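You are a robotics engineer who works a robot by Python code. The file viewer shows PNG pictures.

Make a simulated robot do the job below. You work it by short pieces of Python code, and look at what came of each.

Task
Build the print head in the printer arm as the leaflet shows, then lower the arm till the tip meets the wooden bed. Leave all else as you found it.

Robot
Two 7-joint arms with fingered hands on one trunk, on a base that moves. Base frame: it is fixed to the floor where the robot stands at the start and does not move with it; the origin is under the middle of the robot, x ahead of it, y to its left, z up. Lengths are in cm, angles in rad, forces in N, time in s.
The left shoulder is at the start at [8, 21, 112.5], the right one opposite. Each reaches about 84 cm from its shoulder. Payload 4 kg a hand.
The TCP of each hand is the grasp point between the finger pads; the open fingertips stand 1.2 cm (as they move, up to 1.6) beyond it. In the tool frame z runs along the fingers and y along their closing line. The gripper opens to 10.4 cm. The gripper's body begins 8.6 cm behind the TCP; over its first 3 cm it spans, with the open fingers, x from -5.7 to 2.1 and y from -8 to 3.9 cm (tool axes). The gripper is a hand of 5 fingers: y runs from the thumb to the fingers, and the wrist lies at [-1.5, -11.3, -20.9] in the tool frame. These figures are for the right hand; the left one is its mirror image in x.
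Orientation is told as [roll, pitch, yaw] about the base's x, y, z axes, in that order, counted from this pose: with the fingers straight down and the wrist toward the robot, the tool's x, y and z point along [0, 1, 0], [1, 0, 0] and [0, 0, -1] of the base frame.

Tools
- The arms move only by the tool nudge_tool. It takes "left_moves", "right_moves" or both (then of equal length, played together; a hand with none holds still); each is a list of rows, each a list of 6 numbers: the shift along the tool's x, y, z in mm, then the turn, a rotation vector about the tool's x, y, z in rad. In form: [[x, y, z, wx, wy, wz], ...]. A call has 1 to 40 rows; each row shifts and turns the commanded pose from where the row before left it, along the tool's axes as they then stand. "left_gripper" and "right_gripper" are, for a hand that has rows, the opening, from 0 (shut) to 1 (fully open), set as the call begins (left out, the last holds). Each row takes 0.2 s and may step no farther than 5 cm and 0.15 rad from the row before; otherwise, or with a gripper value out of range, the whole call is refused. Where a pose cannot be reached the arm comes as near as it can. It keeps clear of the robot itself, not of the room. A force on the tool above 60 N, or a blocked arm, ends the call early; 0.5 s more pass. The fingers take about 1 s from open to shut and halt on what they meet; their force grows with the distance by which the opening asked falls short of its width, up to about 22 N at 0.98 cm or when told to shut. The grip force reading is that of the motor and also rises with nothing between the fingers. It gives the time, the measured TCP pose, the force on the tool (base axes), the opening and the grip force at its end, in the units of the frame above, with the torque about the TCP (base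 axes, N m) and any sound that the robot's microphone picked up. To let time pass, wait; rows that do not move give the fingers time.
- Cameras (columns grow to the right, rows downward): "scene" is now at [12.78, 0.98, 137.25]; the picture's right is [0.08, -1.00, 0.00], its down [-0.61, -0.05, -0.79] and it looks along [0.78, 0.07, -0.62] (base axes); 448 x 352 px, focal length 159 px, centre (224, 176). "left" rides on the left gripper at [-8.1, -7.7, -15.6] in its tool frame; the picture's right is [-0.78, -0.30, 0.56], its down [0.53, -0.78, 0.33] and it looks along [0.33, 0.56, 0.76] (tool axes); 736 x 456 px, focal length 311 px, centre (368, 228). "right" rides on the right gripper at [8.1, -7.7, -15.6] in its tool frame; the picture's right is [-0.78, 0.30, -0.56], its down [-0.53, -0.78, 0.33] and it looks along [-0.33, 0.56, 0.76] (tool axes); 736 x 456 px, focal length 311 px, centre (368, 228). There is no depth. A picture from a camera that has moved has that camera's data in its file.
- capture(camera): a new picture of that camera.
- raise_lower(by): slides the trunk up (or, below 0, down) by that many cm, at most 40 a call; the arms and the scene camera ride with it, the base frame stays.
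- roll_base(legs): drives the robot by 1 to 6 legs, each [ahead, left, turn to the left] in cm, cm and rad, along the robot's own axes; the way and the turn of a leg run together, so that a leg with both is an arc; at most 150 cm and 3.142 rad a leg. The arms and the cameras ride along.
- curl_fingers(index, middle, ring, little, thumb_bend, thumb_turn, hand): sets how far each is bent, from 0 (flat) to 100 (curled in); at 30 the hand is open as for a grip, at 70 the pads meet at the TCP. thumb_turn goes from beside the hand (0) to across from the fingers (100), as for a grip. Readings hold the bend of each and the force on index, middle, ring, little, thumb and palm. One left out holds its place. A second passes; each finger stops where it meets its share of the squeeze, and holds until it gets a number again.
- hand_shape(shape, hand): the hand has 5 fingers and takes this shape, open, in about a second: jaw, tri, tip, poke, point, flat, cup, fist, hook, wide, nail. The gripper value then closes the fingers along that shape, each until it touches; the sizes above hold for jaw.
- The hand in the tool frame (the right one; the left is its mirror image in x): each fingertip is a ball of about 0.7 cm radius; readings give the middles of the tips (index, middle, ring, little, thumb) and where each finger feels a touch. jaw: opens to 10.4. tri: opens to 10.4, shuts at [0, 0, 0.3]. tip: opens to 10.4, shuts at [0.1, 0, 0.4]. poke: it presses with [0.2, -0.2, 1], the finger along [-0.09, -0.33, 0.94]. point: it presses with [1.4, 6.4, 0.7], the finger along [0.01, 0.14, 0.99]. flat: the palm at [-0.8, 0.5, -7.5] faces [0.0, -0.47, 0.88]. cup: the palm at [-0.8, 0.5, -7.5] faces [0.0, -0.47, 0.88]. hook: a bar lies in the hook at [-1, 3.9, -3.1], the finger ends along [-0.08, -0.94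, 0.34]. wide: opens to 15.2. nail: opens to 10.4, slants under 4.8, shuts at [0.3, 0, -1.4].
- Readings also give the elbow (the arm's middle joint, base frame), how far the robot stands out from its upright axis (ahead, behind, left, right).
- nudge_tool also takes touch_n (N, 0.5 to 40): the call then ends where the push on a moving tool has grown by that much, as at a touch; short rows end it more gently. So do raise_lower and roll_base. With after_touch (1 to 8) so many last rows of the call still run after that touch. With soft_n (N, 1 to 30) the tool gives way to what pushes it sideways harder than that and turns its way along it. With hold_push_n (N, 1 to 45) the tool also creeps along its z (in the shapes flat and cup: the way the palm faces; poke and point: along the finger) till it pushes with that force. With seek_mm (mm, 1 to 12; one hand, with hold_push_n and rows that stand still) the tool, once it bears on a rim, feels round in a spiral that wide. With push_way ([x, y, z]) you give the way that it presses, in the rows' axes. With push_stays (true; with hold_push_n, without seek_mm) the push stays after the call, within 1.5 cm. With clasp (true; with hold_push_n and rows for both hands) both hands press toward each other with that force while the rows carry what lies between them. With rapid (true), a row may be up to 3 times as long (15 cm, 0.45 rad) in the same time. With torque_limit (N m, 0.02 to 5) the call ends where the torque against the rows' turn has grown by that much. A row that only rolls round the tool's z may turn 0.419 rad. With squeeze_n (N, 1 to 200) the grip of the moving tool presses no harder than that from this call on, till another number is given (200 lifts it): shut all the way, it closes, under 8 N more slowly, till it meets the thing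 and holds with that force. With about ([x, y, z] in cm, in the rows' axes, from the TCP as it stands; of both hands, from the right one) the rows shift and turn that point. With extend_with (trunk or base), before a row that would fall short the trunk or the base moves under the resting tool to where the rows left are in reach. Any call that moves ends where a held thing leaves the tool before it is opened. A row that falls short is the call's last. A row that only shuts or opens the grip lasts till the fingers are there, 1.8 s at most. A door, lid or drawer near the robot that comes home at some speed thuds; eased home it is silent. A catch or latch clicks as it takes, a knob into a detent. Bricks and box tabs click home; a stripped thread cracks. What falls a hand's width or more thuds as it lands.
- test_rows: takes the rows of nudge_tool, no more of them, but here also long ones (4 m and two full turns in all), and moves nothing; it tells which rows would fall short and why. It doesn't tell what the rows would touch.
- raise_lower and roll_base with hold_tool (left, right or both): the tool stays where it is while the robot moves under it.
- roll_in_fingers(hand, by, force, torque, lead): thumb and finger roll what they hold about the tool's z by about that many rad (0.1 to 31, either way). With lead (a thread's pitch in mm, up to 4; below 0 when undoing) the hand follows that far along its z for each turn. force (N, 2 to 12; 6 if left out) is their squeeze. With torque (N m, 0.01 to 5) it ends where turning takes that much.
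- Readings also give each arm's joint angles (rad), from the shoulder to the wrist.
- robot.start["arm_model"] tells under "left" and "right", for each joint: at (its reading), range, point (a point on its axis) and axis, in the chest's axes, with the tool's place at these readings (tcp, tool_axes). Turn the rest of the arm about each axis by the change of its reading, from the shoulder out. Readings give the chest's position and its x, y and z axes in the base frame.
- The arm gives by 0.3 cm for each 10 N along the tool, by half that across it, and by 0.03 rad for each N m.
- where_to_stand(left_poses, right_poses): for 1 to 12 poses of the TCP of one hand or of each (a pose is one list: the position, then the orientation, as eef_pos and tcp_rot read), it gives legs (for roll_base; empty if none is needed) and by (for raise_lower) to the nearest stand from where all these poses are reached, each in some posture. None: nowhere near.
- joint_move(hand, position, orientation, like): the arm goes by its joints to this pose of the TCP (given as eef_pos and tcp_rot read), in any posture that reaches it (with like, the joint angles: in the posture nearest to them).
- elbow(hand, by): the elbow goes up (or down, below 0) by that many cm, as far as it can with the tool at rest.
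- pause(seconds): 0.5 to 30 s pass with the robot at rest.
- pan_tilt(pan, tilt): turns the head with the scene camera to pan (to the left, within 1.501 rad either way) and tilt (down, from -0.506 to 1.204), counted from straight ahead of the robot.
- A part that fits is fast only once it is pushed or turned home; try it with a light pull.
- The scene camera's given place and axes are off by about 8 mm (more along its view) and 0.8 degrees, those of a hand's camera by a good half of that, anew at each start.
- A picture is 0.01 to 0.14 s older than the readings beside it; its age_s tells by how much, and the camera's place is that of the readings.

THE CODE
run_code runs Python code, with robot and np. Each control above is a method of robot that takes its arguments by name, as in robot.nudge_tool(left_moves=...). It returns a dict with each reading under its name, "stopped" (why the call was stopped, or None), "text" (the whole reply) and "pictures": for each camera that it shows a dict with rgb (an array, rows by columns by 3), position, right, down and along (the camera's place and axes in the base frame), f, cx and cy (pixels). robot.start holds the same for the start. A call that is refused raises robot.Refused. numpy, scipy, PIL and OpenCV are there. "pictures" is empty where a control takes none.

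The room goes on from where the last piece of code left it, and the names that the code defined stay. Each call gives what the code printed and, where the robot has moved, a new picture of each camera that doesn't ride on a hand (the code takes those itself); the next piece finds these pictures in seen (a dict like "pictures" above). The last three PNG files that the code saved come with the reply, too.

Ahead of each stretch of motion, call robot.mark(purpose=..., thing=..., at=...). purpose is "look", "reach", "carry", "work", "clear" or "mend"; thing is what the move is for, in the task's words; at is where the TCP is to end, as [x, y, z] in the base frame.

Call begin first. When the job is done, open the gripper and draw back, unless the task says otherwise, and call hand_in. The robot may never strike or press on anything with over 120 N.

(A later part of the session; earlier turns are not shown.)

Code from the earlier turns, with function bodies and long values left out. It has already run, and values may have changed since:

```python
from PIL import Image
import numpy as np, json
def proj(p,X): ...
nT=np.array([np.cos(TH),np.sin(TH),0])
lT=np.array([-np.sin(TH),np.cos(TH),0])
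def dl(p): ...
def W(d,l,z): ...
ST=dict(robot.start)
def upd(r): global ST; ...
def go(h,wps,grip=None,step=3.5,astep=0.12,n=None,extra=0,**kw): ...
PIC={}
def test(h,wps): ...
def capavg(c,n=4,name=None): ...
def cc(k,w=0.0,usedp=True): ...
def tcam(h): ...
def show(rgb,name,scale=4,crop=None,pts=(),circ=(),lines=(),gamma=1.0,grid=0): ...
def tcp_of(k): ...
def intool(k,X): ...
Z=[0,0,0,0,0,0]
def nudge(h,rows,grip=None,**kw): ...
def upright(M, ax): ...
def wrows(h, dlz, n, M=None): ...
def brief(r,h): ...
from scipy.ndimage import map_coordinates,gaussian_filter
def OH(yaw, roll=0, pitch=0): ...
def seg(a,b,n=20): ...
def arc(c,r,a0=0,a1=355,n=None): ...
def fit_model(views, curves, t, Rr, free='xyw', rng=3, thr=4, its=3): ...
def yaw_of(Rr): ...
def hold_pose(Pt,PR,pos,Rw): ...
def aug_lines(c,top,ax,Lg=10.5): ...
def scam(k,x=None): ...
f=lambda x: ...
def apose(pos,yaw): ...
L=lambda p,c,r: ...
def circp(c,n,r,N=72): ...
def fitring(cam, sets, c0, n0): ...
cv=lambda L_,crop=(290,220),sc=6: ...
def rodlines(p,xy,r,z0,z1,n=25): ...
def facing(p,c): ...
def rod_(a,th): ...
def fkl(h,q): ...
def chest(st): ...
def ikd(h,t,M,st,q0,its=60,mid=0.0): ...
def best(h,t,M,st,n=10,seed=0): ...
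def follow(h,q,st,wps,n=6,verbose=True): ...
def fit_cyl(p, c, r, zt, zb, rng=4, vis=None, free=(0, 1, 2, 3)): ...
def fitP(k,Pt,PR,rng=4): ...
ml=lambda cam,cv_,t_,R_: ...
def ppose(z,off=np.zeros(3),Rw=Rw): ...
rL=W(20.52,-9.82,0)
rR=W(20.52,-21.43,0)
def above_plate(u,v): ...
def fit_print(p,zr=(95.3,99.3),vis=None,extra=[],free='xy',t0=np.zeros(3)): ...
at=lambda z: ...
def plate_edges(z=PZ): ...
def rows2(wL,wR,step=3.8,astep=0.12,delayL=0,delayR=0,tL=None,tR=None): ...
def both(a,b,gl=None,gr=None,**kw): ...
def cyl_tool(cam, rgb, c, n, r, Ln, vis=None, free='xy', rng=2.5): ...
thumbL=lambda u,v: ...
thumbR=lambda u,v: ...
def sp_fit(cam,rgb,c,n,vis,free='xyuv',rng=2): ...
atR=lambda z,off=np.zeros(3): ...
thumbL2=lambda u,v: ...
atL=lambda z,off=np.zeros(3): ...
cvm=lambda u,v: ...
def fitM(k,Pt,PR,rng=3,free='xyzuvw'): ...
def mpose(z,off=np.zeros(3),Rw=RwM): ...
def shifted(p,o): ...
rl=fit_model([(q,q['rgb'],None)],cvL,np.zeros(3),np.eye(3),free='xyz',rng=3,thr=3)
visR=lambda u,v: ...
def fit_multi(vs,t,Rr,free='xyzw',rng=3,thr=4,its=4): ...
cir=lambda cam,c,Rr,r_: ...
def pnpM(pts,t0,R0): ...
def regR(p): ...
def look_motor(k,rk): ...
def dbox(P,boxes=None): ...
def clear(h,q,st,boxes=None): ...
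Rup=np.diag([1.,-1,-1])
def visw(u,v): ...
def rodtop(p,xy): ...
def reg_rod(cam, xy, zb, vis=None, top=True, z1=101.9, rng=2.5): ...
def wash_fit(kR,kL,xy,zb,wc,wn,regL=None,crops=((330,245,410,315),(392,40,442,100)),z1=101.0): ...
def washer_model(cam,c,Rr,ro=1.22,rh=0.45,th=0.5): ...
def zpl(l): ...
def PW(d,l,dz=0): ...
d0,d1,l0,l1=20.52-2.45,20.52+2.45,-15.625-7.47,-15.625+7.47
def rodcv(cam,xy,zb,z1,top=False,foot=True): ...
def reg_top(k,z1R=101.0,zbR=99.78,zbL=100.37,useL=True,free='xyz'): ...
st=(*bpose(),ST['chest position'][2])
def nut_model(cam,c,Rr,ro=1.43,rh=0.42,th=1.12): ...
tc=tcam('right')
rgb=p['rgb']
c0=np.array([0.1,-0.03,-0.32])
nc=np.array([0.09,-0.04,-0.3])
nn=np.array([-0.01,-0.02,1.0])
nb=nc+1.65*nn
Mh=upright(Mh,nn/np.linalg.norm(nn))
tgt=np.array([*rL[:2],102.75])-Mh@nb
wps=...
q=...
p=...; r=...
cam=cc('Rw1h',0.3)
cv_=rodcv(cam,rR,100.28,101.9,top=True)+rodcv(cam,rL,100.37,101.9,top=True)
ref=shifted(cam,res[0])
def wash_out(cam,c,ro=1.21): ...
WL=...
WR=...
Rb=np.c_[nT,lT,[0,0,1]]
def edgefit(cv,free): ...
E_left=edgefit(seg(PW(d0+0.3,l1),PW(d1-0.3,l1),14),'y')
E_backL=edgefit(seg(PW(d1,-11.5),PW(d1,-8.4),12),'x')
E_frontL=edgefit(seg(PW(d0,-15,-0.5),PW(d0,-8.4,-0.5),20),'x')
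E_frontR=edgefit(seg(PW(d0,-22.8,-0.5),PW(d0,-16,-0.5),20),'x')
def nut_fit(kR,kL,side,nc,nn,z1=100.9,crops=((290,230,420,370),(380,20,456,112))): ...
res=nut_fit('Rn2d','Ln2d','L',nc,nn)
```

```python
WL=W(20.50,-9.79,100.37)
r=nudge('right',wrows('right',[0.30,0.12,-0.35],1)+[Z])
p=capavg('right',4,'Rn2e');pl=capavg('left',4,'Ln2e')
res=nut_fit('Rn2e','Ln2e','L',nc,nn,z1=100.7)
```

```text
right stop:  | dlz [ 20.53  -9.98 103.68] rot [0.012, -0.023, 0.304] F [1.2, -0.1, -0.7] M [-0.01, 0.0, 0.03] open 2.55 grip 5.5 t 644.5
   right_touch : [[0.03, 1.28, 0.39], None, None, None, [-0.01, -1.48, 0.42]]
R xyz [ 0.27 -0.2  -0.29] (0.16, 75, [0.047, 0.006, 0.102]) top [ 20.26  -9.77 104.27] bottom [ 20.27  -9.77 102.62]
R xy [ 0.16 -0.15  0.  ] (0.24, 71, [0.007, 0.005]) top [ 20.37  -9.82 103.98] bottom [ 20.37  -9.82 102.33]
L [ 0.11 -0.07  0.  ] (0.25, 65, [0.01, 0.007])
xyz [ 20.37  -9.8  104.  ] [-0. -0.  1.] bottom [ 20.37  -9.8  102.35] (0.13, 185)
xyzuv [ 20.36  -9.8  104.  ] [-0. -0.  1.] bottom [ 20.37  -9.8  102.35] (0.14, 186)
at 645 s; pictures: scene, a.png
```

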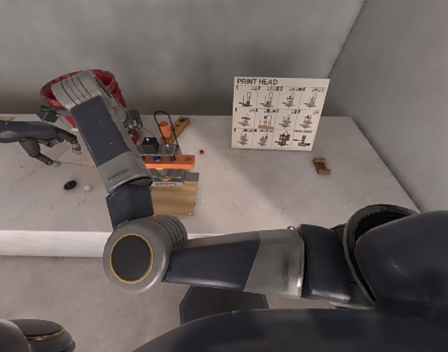

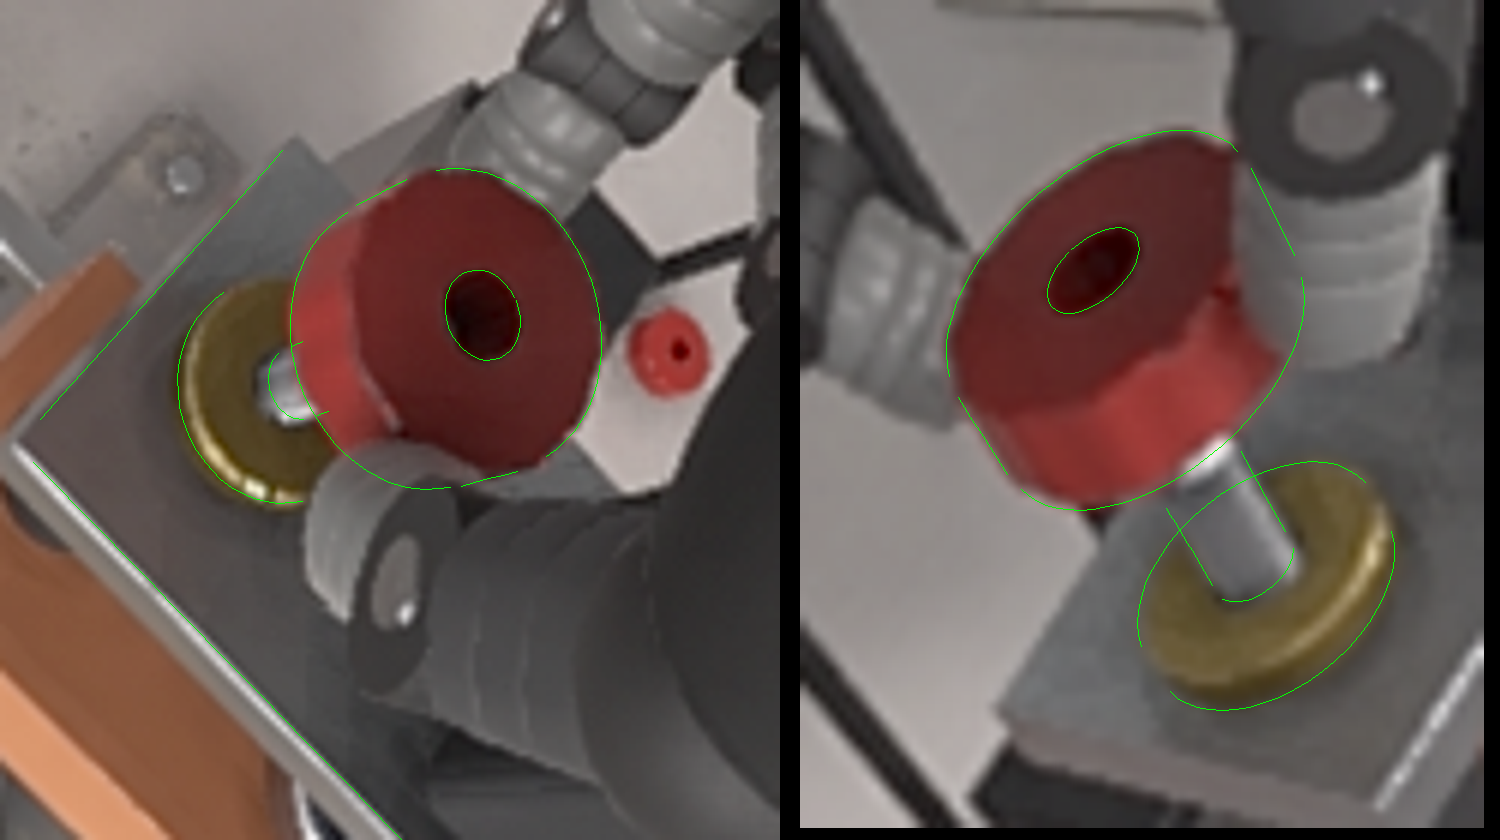

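```python
WL=W(20.51,-9.79,100.30);WR=W(20.52,-21.47,100.21)
r=nudge('right',wrows('right',[0.11,0.02,-0.1],1)+wrows('right',[0,0,-1.0],6),touch_n=3)
print(r['right_finger forces'],r.get('right_touch'))
p=capavg('right',4,'Rn2f');pl=capavg('left',4,'Ln2f')
res=nut_fit('Rn2f','Ln2f','L',nc,nn,z1=100.6)
```

```text
right stop:  | dlz [ 20.8   -9.99 102.47] rot [0.012, -0.023, 0.304] F [-0.5, 0.3, 0.4] M [-0.01, -0.02, -0.04] open 2.55 grip 5.9 t 646.3
   right_touch : [[0.09, 1.36, 0.33], None, None, None, [0.05, -1.61, 0.34]]
[5.4, 0.0, 0.0, 0.0, 5.3, 0.0] [[0.09, 1.36, 0.33], None, None, None, [0.05, -1.61, 0.34]]
R xyz [ 0.17 -0.1  -0.07] (0.25, 33, [0.087, 0.008, 0.175]) top [ 20.43  -9.87 102.86] bottom [ 20.44  -9.87 101.21]
R xy [ 0.13 -0.09  0.  ] (0.25, 29, [0.011, 0.008]) top [ 20.47  -9.89 102.79] bottom [ 20.47  -9.88 101.14]
L [ 0.13 -0.12  0.  ] (0.31, 38, [0.015, 0.012])
xyz [ 20.54  -9.91 102.68] [-0. -0.  1.] bottom [ 20.55  -9.9  101.03] (0.27, 191)
xyzuv [ 20.52  -9.9  102.71] [-0.   -0.05  1.  ] bottom [ 20.52  -9.82 101.06] (0.24, 191)
at 646 s; pictures: scene, a.png
```

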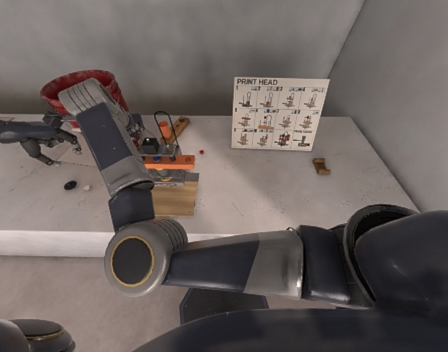

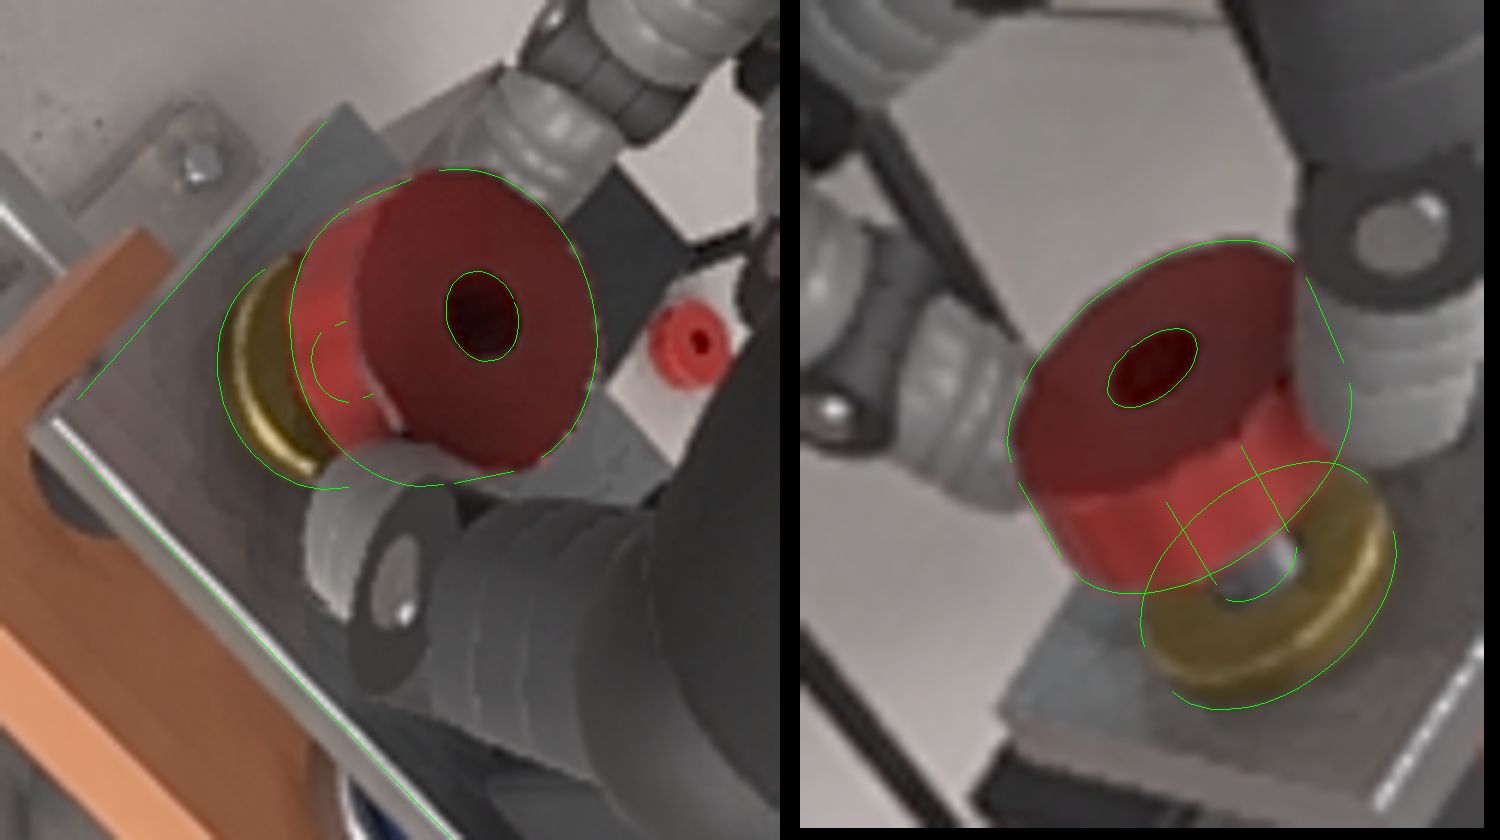

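```python
r=nudge('right',wrows('right',[-0.04,0.03,-0.9],6),touch_n=3)
print(r['right_finger forces'],r.get('right_touch'),r.get('sound'))
p=capavg('right',4,'Rn2g');pl=capavg('left',4,'Ln2g')
def nut_z(kL,xy=None,z0=102.5,crop=(380,30,460,110)):
    # nut on the left rod, as the waiting left camera sees it
    cL=shifted(shifted(cc(kL,0.3),rl[0]),0.08*nT-0.05*lT);c0=np.array([*rL[:2],z0])
    res=fit_model([(cL,cL['rgb'],None)],nut_model(cL,c0,np.eye(3)),c0,np.eye(3),free='z',rng=4,its=4)
    print('nut top',dl(res[0]),res[2:])
    return res[0][2],show(cL['rgb'],None,10,crop,gamma=0.7,lines=ml(cL,nut_model(cL,c0,np.eye(3)),res[0],res[1]))
z,b=nut_z('Ln2g',z0=r['right_eef_pos'][2]+0.25)
im=Image.new('RGB',(1600,840));im.paste(show(p['rgb'],None,6,(290,230,420,370),gamma=0.7),(0,0));im.paste(b,(800,0));im.save('a.png')
```

```text
right stop: stopped in row 5 (right hand): the force on the tool changed by as muc | dlz [ 20.64  -9.97 102.26] rot [0.012, -0.023, 0.304] F [0.4, 2.3, 1.3] M [0.02, 0.01, 0.0] open 2.56 grip 5.6 t 647.8
   right_touch : [[0.12, 1.5, 0.37], None, None, None, [0.11, -1.52, 0.32]]
[6.0, 0.0, 0.1, 0.0, 5.1, 0.0] [[0.12, 1.5, 0.37], None, None, None, [0.11, -1.52, 0.32]] None
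nut top [ 20.52  -9.82 102.49] (0.24, 99, [0.006])
at 648 s; pictures: scene, a.png
```

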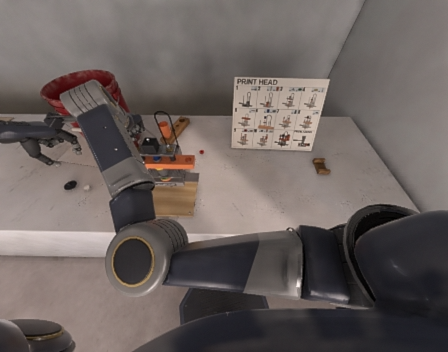

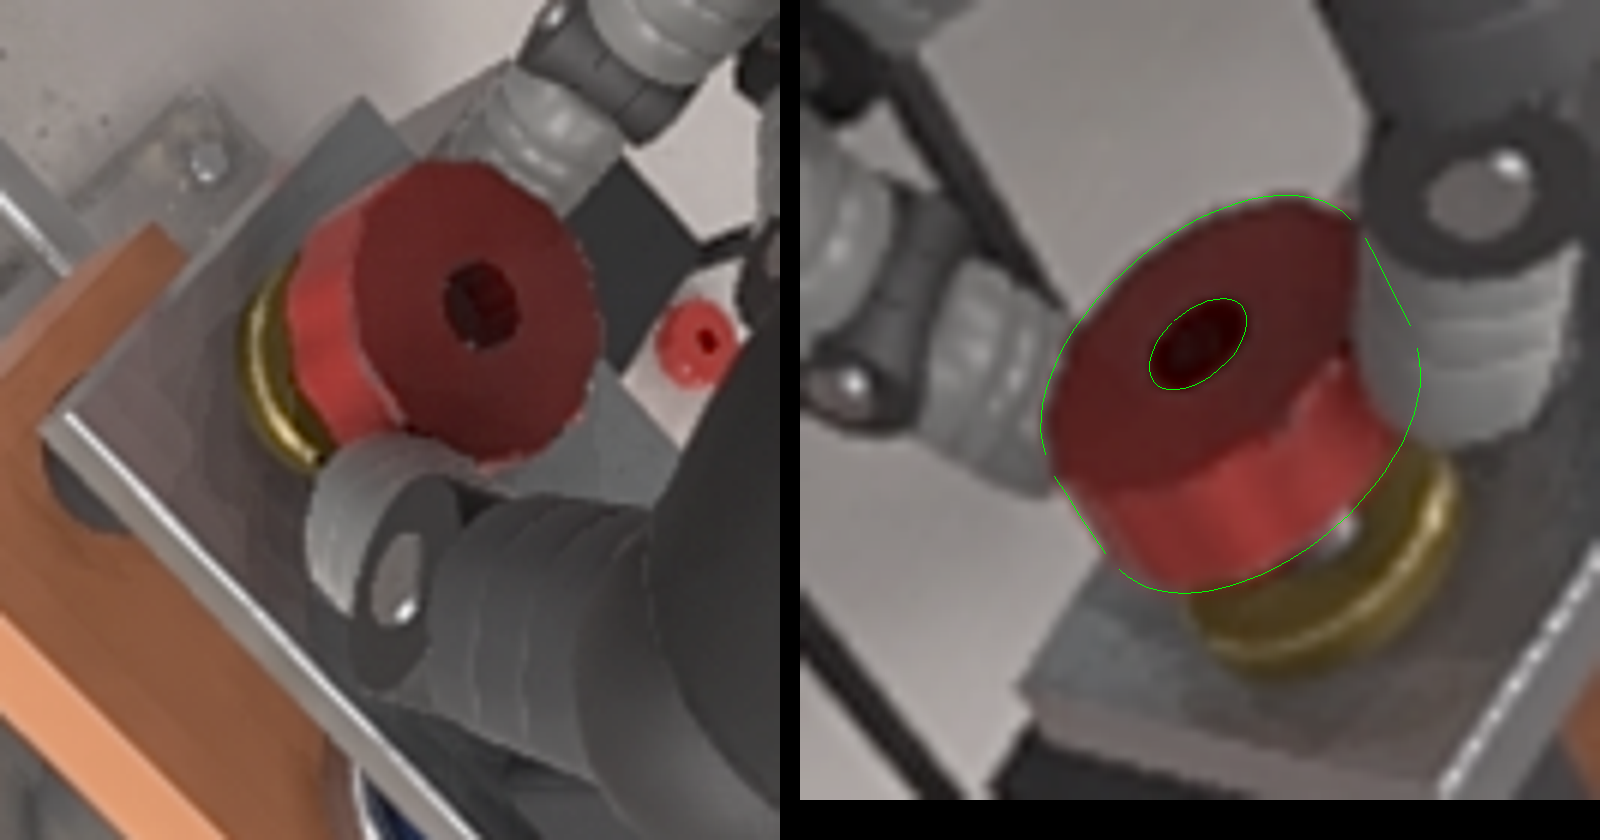

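```python
robot.mark(purpose='work',thing='red thumb nut',at=[float(x) for x in W(20.6,-9.95,101.8)])
r=upd(robot.roll_in_fingers(hand='right',by=12.6,force=6,torque=0.12,lead=1.25))
print(r['stopped']);brief(r,'right');print([l_ for l_ in r['text'].split('\n') if not l_.startswith(('left_','right_','chest','stands','trunk','robot x','head'))])
p=capavg('right',4,'Rn2h');pl=capavg('left',4,'Ln2h')
z,b=nut_z('Ln2h',z0=102.25)
im=Image.new('RGB',(1600,840));im.paste(show(p['rgb'],None,6,(290,230,420,370),gamma=0.7),(0,0));im.paste(b,(800,0));im.save('a.png')
```

```text
None
right stop:  | dlz [ 20.53 -10.08 101.85] rot [0.01, -0.023, 0.304] F [-0.5, 0.0, 0.4] M [0.04, 0.02, -0.01] open 3.38 grip 0.1 t 681.9
   fingers rolled : 12.566
   strokes : 17
['time_s: 681.9', 'fingers rolled: 12.566', 'strokes: 17']
nut top [ 20.52  -9.82 102.14] (0.25, 93, [0.006])
at 682 s; pictures: scene, a.png
```

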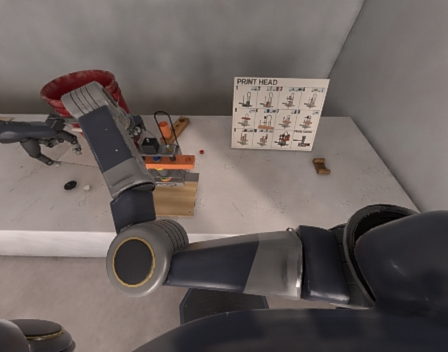

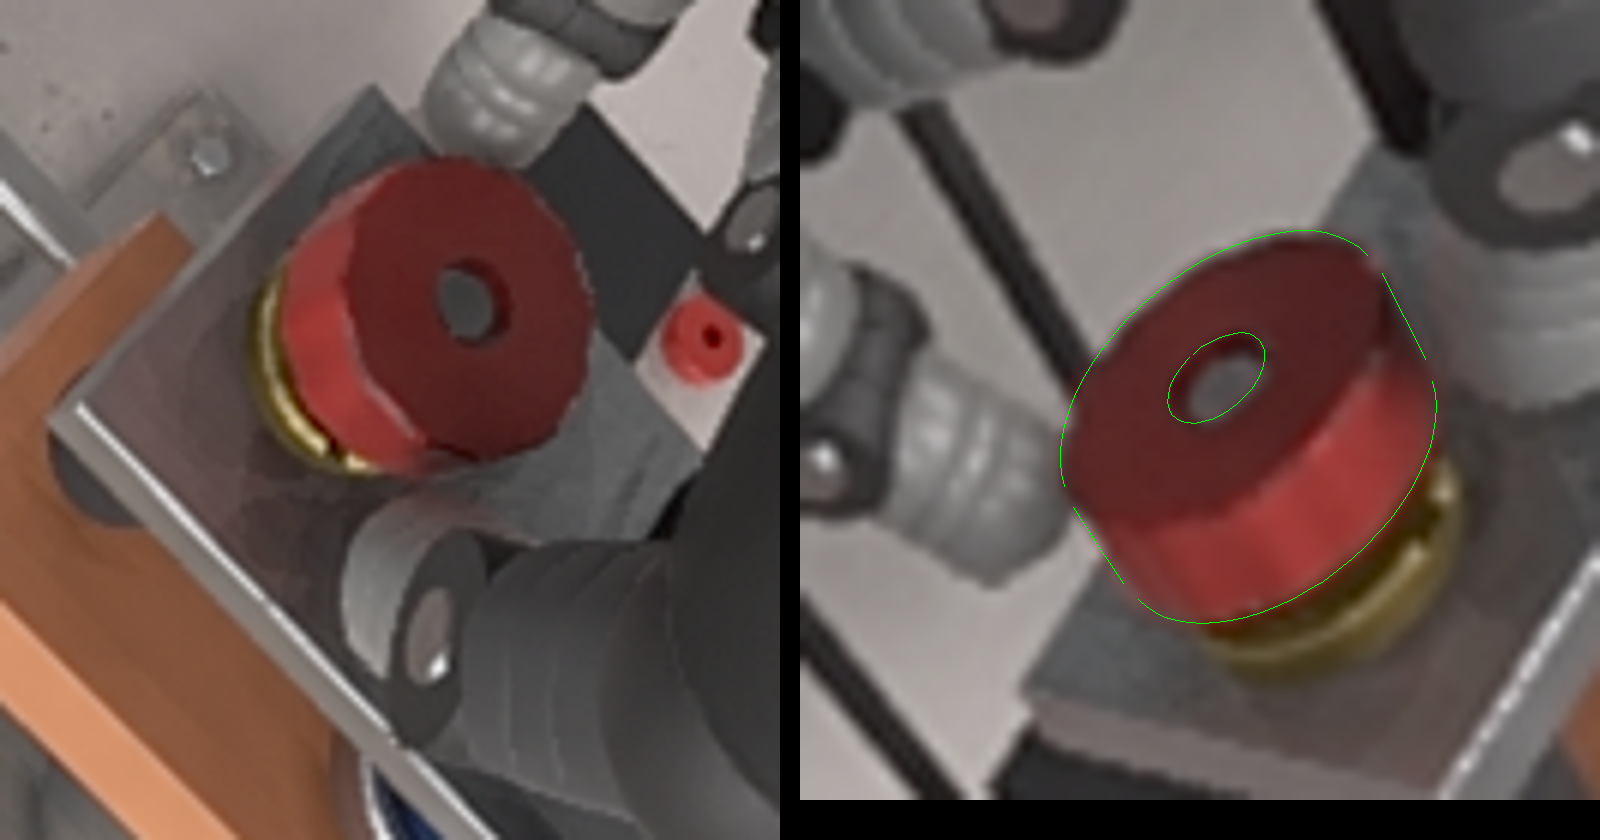

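```python
r=upd(robot.roll_in_fingers(hand='right',by=19,force=6,torque=0.12,lead=1.5))
print(r['stopped']);brief(r,'right');print([l_ for l_ in r['text'].split('\n') if not l_.startswith(('left_','right_','chest','stands','trunk','robot x','head'))])
p=capavg('right',4,'Rn2i');pl=capavg('left',4,'Ln2i')
z,b=nut_z('Ln2i',z0=101.95)
im=Image.new('RGB',(1600,840));im.paste(show(p['rgb'],None,6,(290,230,420,370),gamma=0.7),(0,0));im.paste(b,(800,0));im.save('a.png')
```

```text
the grip shut on nothing
right stop: the grip shut on nothing | dlz [ 20.63  -9.85 102.85] rot [0.0, -0.005, 0.404] F [-0.3, -0.4, 0.4] M [-0.02, 0.01, -0.03] open 0.57 grip 9.5 t 755.0
   right_mean force : [-0.63, -0.7, 0.99]
   fingers rolled : 10.908
   strokes : 16
['time_s: 755.0', 'fingers rolled: 10.908', 'strokes: 16', 'stopped: the grip shut on nothing']
nut top [ 20.52  -9.82 101.83] (0.25, 75, [0.009])
at 755 s; pictures: scene, a.png
```

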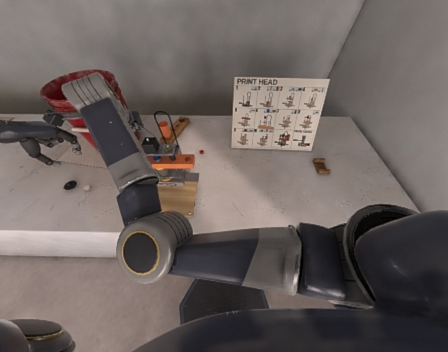

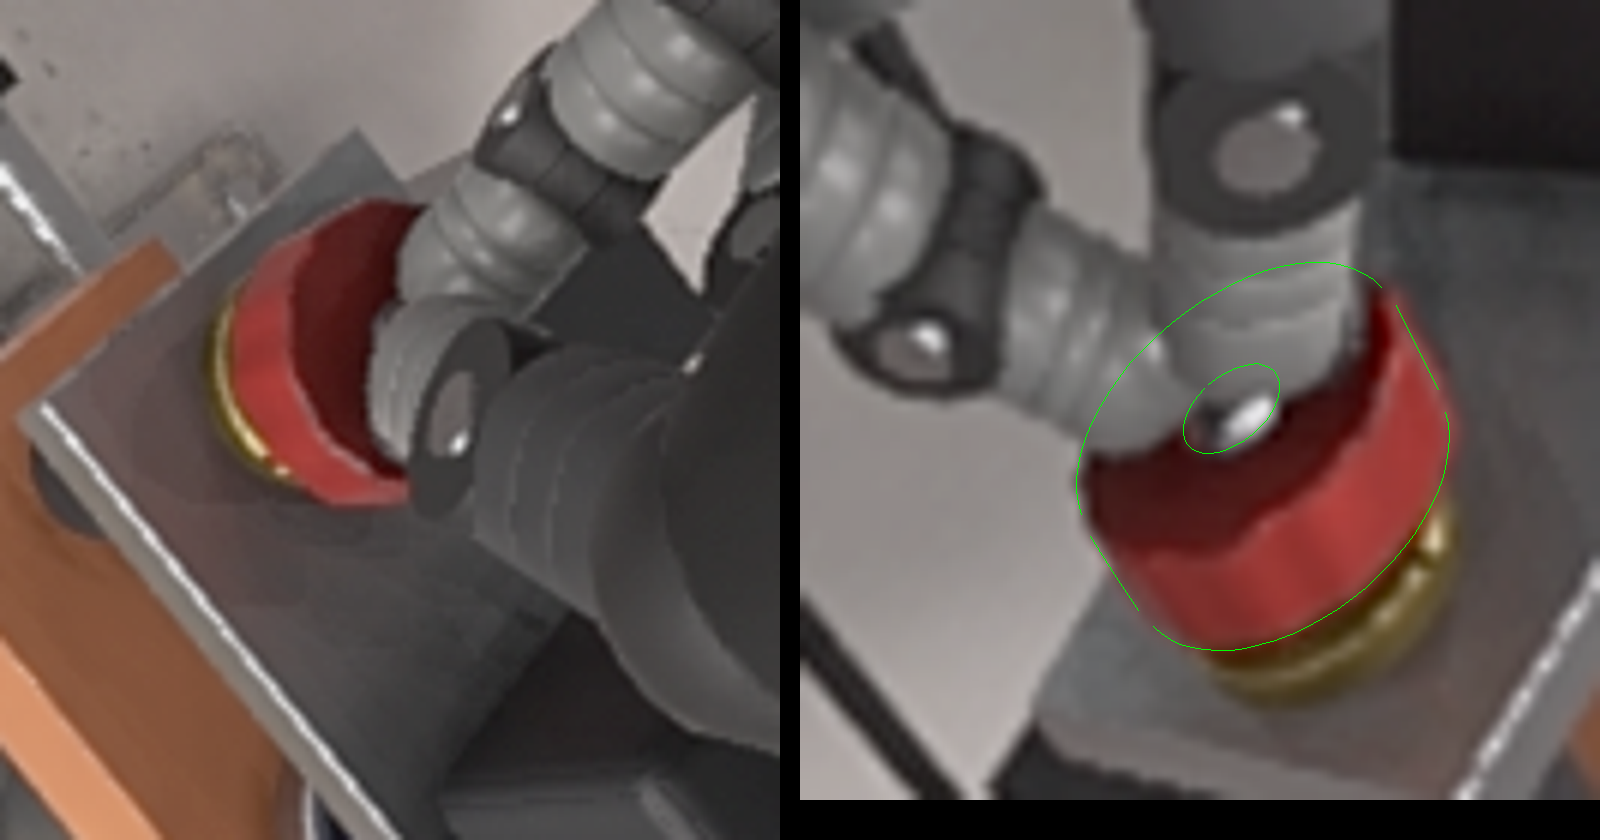

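```python
print(r['text'])
A=PIC['Ln2h']['rgb'].astype(float);B=PIC['Ln2i']['rgb'].astype(float)
crop=(370,0,620,260)
a=show(A,None,3,crop,gamma=0.7);b=show(B,None,3,crop,gamma=0.7)
im=Image.new('RGB',(1500,780));im.paste(a,(0,0));im.paste(b,(750,0));im.save('a.png')
D=np.stack([A.mean(2),B.mean(2),B.mean(2)],2)
show(D,'b.png',2,None,gamma=0.7)
print(PIC['Ln2h']['position'],PIC['Ln2i']['position'])
```

```text
time_s: 755.0
left_eef_pos: [54.46, 27.11, 104.54]
left_tcp_rot: [-0.002, -0.003, -0.137]
left_force: [0.0, 0.6, 0.3]
left_mean force: [-0.08, -0.19, 0.01]
left_moment: [0.03, 0.01, -0.02]
left_opening: 4.24
left_finger_force: 0.1
left_shape: tri
left_bend: [54.0, 54.0, 95.0, 96.0, 53.0, 100.0]
left_finger forces: [0.1, 0.0, 0.0, 0.0, 0.1, 0.0]
left_fingertips: [[-0.86, 2.83, 0.43], [0.88, 2.79, 0.43], [2.52, -0.71, -5.56], [3.64, -0.92, -6.19], [0.0, -2.95, 0.33]]
left_joint angles: [1.147, 1.576, -1.225, 1.278, 1.852, -1.372, -0.62]
left_elbow: [17.67, 17.91, 115.78]
right_eef_pos: [67.92, 14.88, 102.85]
right_tcp_rot: [0.0, -0.005, 0.762]
right_force: [-0.3, -0.4, 0.4]
right_mean force: [-0.63, -0.7, 0.99]
right_moment: [-0.02, 0.01, -0.03]
right_opening: 0.57
right_finger_force: 9.5
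right_shape: tip
right_bend: [71.0, 96.0, 98.0, 99.0, 68.0, 100.0]
right_finger forces: [0.0, 0.1, 0.0, 0.0, 0.0, 0.0]
right_fingertips: [[0.14, 0.48, 0.24], [-0.9, -0.24, -5.19], [-2.51, -0.55, -5.98], [-3.61, -0.66, -6.66], [-0.04, -0.6, 0.13]]
right_joint angles: [-1.105, 1.464, 0.97, 0.883, -1.21, -1.306, 0.204]
right_elbow: [43.65, -16.1, 112.07]
trunk travel left (down, up): [-53.8, 30.2]
robot x, y, heading: [31.26, -33.24, 0.623]
stands out: [62.2, 27.0, 55.3, 29.4]
chest position: [31.23, -32.72, 116.16]
chest axes: [[0.8118, 0.584, -0.0026], [-0.584, 0.8118, -0.0022], [0.0008, 0.0033, 1.0]]
head pan, tilt: [-0.25, 0.949]
fingers rolled: 10.908
strokes: 16
stopped: the grip shut on nothing
[ 45.68  20.14 119.99] [ 45.68  20.12 120.  ]
at 755 s; pictures: a.png, b.png
```

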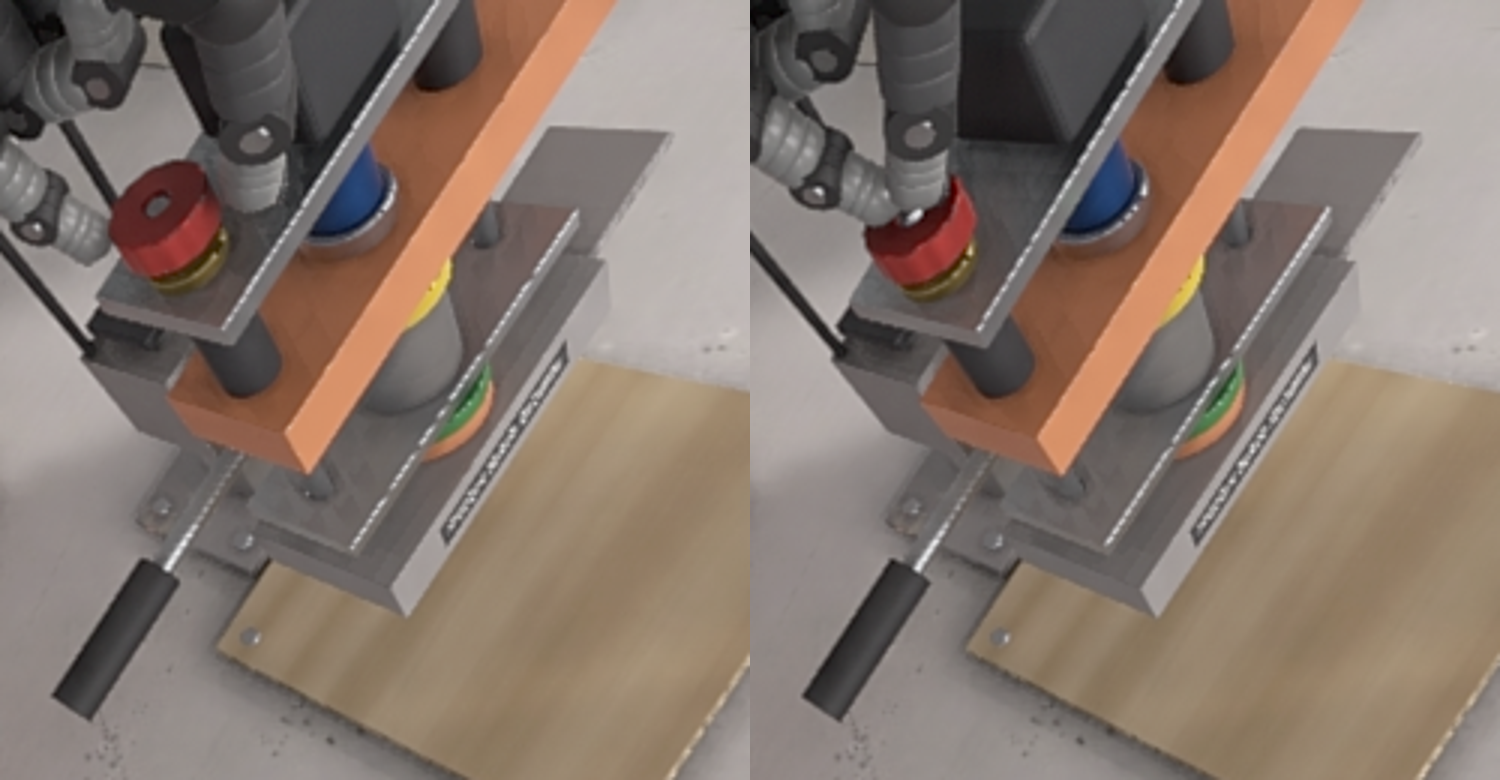

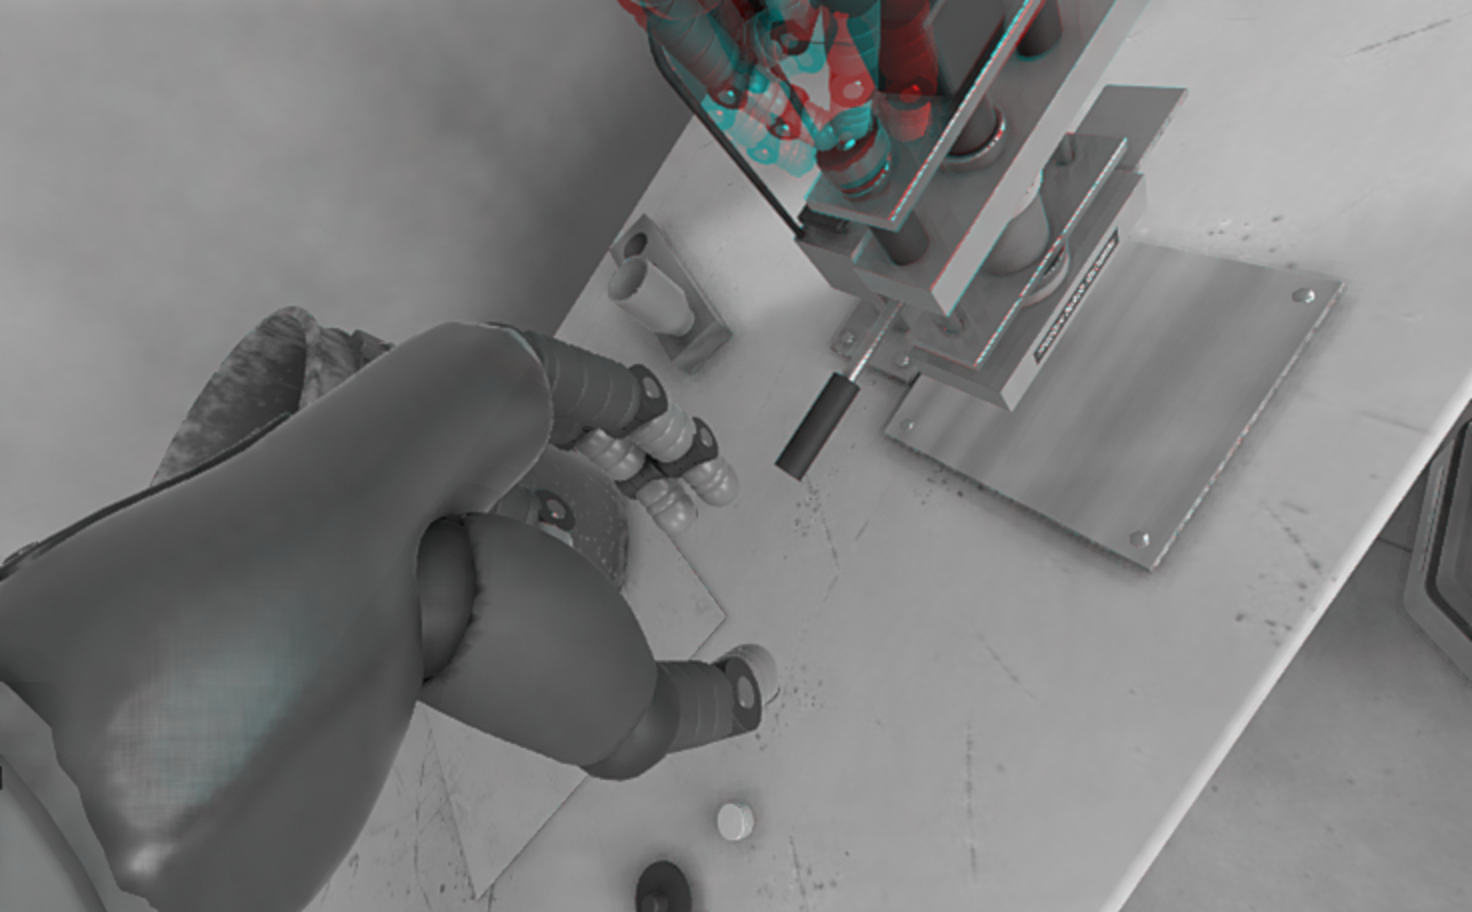

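```python
robot.mark(purpose='mend',thing='red thumb nut',at=[float(x) for x in W(20.65,-9.95,101.55)])
r=nudge('right',wrows('right',[0,0,0.3],1)+[Z,Z],grip=0.42)
p=capavg('right',4,'Rn2j');pl=capavg('left',4,'Ln2j')
z,b=nut_z('Ln2j',z0=101.85)
cam=cc('Rn2j',0.3);c0=np.array([*rL[:2],z])
res=fit_model([(cam,cam['rgb'],None)],nut_model(cam,c0,np.eye(3)),c0,np.eye(3),free='xy',rng=4,its=4)
print(dl(res[0]),res[2:],'in tool',intool('Rn2j',res[0]).round(2),r['right_fingertips'])
im=Image.new('RGB',(1600,840));im.paste(show(p['rgb'],None,6,(290,230,420,370),gamma=0.7,lines=ml(cam,nut_model(cam,c0,np.eye(3)),res[0],res[1])),(0,0));im.paste(b,(800,0));im.save('a.png')
```

```text
right stop:  | dlz [ 20.53  -9.98 103.19] rot [0.0, -0.005, 0.404] F [-1.4, 0.3, -0.7] M [-0.01, 0.0, 0.0] open 4.4 grip 0.1 t 756.1
   right_mean force : [0.09, -0.32, -0.66]
nut top [ 20.52  -9.82 101.83] (0.24, 95, [0.007])
[ 20.58  -9.84 101.83] (0.28, 84, [0.006, 0.005]) in tool [0.1  0.   1.32] [[-0.03, 2.96, 0.36], [-0.95, -0.39, -4.85], [-2.45, -0.69, -5.59], [-3.71, -0.72, -6.3], [-0.04, -2.97, 0.25]]
at 756 s; pictures: scene, a.png
```

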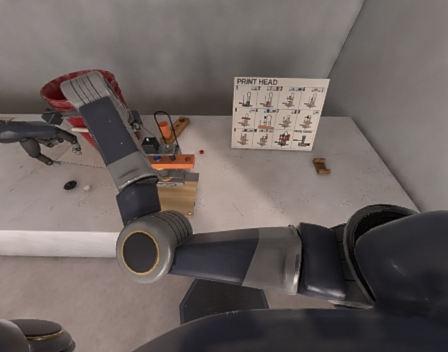

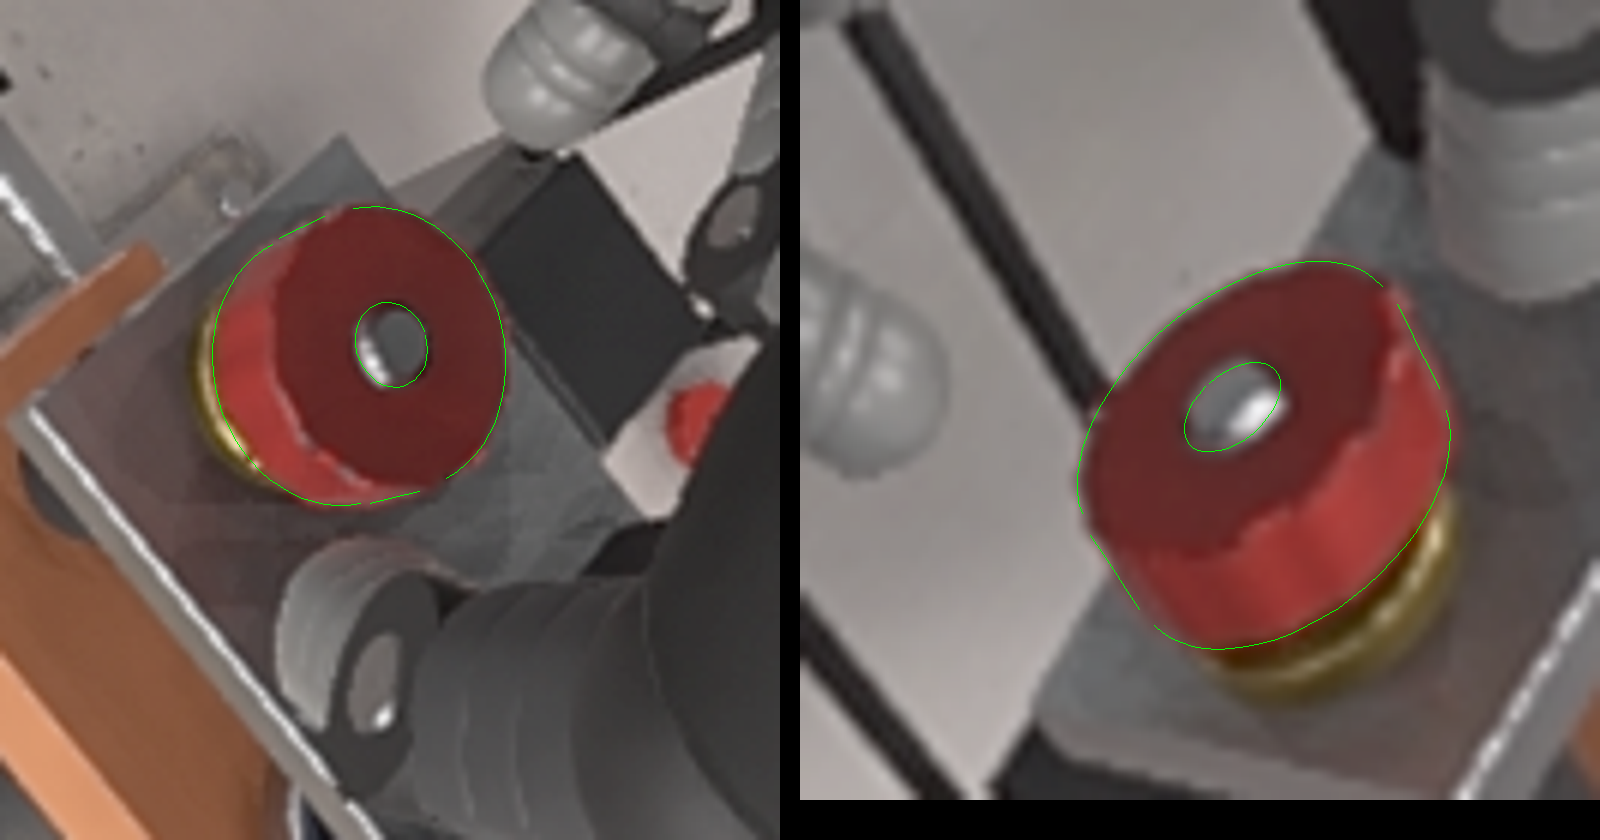

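```python
r=nudge('right',[[0.8,0,9,0,0,0],[0,0,8,0,0,0]])
r=nudge('right',[Z,Z],grip=0,squeeze_n=12)
print(r['right_finger forces'],r.get('right_touch'),r['right_fingertips'])
capavg('left',4,'Ln2k')
r=nudge('right',[[0,0,0,0,0,0.035]]*10,torque_limit=0.15)
print(r['stopped'],r['right_finger forces'],r.get('right_touch'),r['right_fingertips'])
p=capavg('right',4,'Rn2l');pl=capavg('left',4,'Ln2l')
z,b=nut_z('Ln2k',z0=101.85);z,c=nut_z('Ln2l',z0=101.85)
im=Image.new('RGB',(1600,840));im.paste(b,(0,0));im.paste(c,(800,0));im.save('a.png')
```

```text
right stop:  | dlz [ 20.47  -9.78 101.4 ] rot [0.0, -0.005, 0.404] F [-0.3, 0.0, 0.4] M [-0.02, 0.01, -0.03] open 4.45 grip 0.1 t 756.9
right stop:  | dlz [ 20.47  -9.78 101.41] rot [0.002, -0.005, 0.402] F [0.0, -2.0, 0.1] M [0.0, -0.03, -0.01] open 2.42 grip 11.9 t 758.9
   right_mean force : [-0.05, -0.47, 0.02]
   right_touch : [[0.11, 1.35, 0.39], None, None, None, [-0.02, -1.43, 0.28]]
[9.9, 0.0, 0.0, 0.1, 10.6, 0.0] [[0.11, 1.35, 0.39], None, None, None, [-0.02, -1.43, 0.28]] [[0.08, 1.77, 0.36], [-0.8, -0.38, -5.56], [-2.5, -0.76, -6.31], [-3.52, -0.7, -6.73], [0.03, -1.85, 0.33]]
right stop:  | dlz [ 20.56  -9.78 101.42] rot [0.003, -0.001, 0.056] F [0.2, -1.3, 0.0] M [0.03, -0.02, 0.07] open 2.37 grip 12.3 t 761.3
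   right_touch : [[-0.01, 1.38, 0.41], None, None, None, [0.01, -1.37, 0.29]]
None [11.2, 0.0, 0.1, 0.0, 11.3, 0.0] [[-0.01, 1.38, 0.41], None, None, None, [0.01, -1.37, 0.29]] [[-0.04, 1.82, 0.46], [-0.81, -0.32, -5.93], [-2.51, -0.44, -6.59], [-3.75, -0.61, -7.03], [-0.15, -1.9, 0.32]]
nut top [ 20.52  -9.82 101.82] (0.25, 91, [0.007])
nut top [ 20.52  -9.82 101.83] (0.37, 89, [0.007])
at 761 s; pictures: scene, a.png
```

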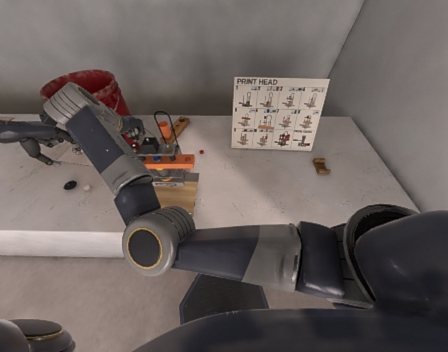

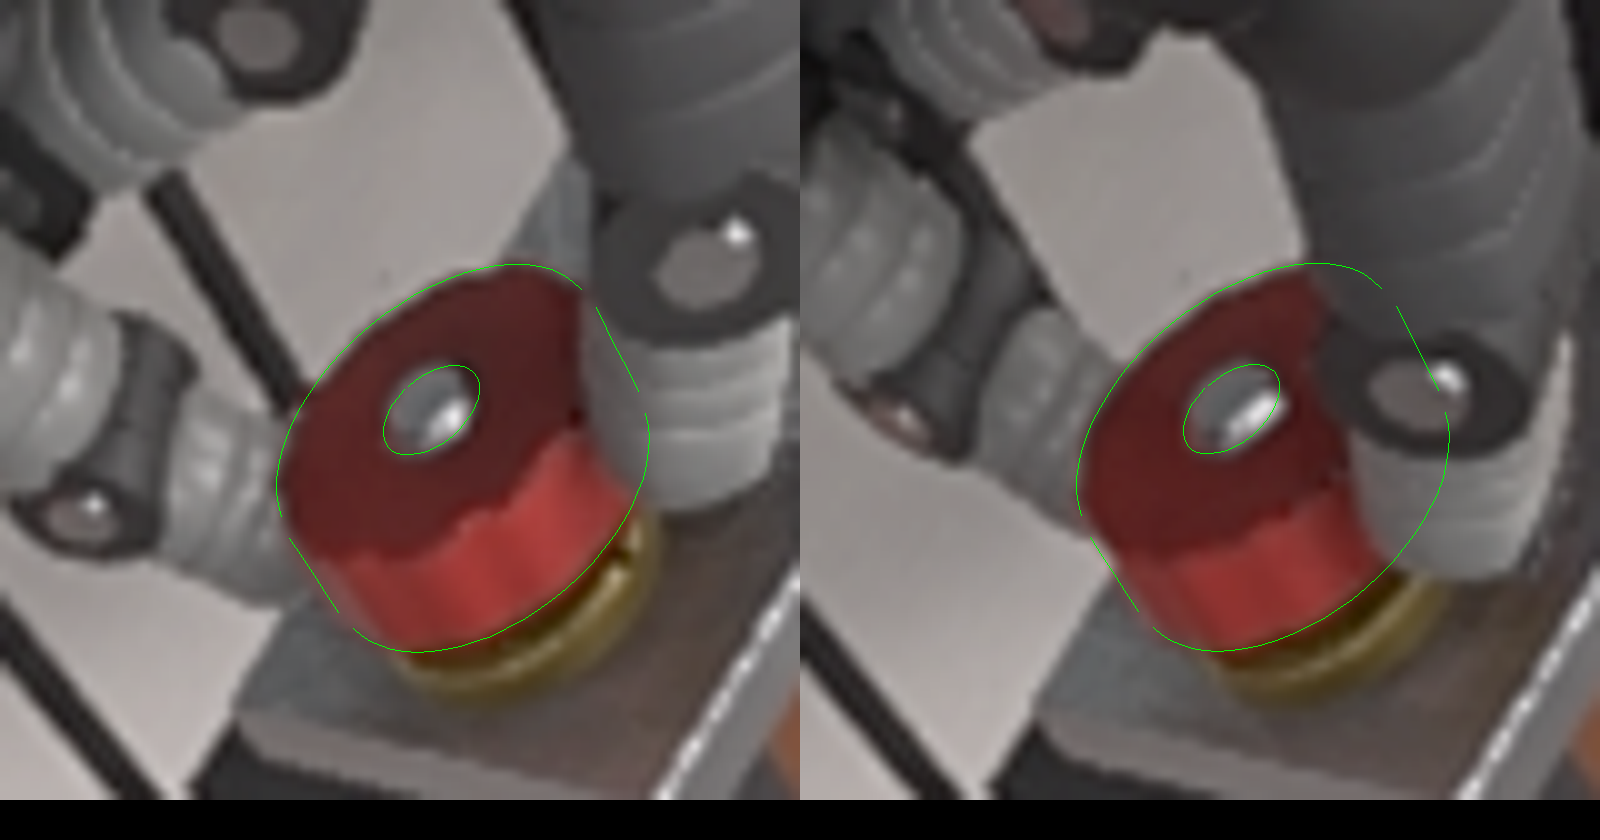

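```python
def polar(cam,c,r0=1.1,r1=1.7,name=None):
    a=np.radians(np.arange(0,360,0.5));rr=np.linspace(r0,r1,90)
    X=c+rr[:,None,None]*(np.cos(a)[None,:,None]*nT+np.sin(a)[None,:,None]*lT);uv=proj(cam,X.reshape(-1,3))
    g=np.asarray(cam['rgb'],float);o=np.stack([map_coordinates(g[...,k],[uv[:,1]-0.5,uv[:,0]-0.5],order=3) for k in range(3)],1)
    return o.reshape(len(rr),len(a),3)
def nutpol(k,z=101.83,xy=None):
    cam=cc(k,0.3);c0=np.array([*(rL if xy is None else xy)[:2],z])
    if k[0]=='L': cam=shifted(shifted(cam,rl[0]),0.08*nT-0.05*lT)
    res=fit_model([(cam,cam['rgb'],None)],nut_model(cam,c0,np.eye(3)),c0,np.eye(3),free='xy',rng=4,its=4)
    return polar(cam,res[0])
ks=['Rn2j','Rn2l','Ln2j','Ln2k','Ln2l']
show(np.vstack([np.vstack([nutpol(k),np.zeros((4,720,3))]) for k in ks]).clip(0,255),'a.png',2,gamma=0.6)
show(PIC['Rn2l']['rgb'],'b.png',7,(310,230,430,340),gamma=0.7)
```

```text
at 761 s; pictures: a.png, b.png
```

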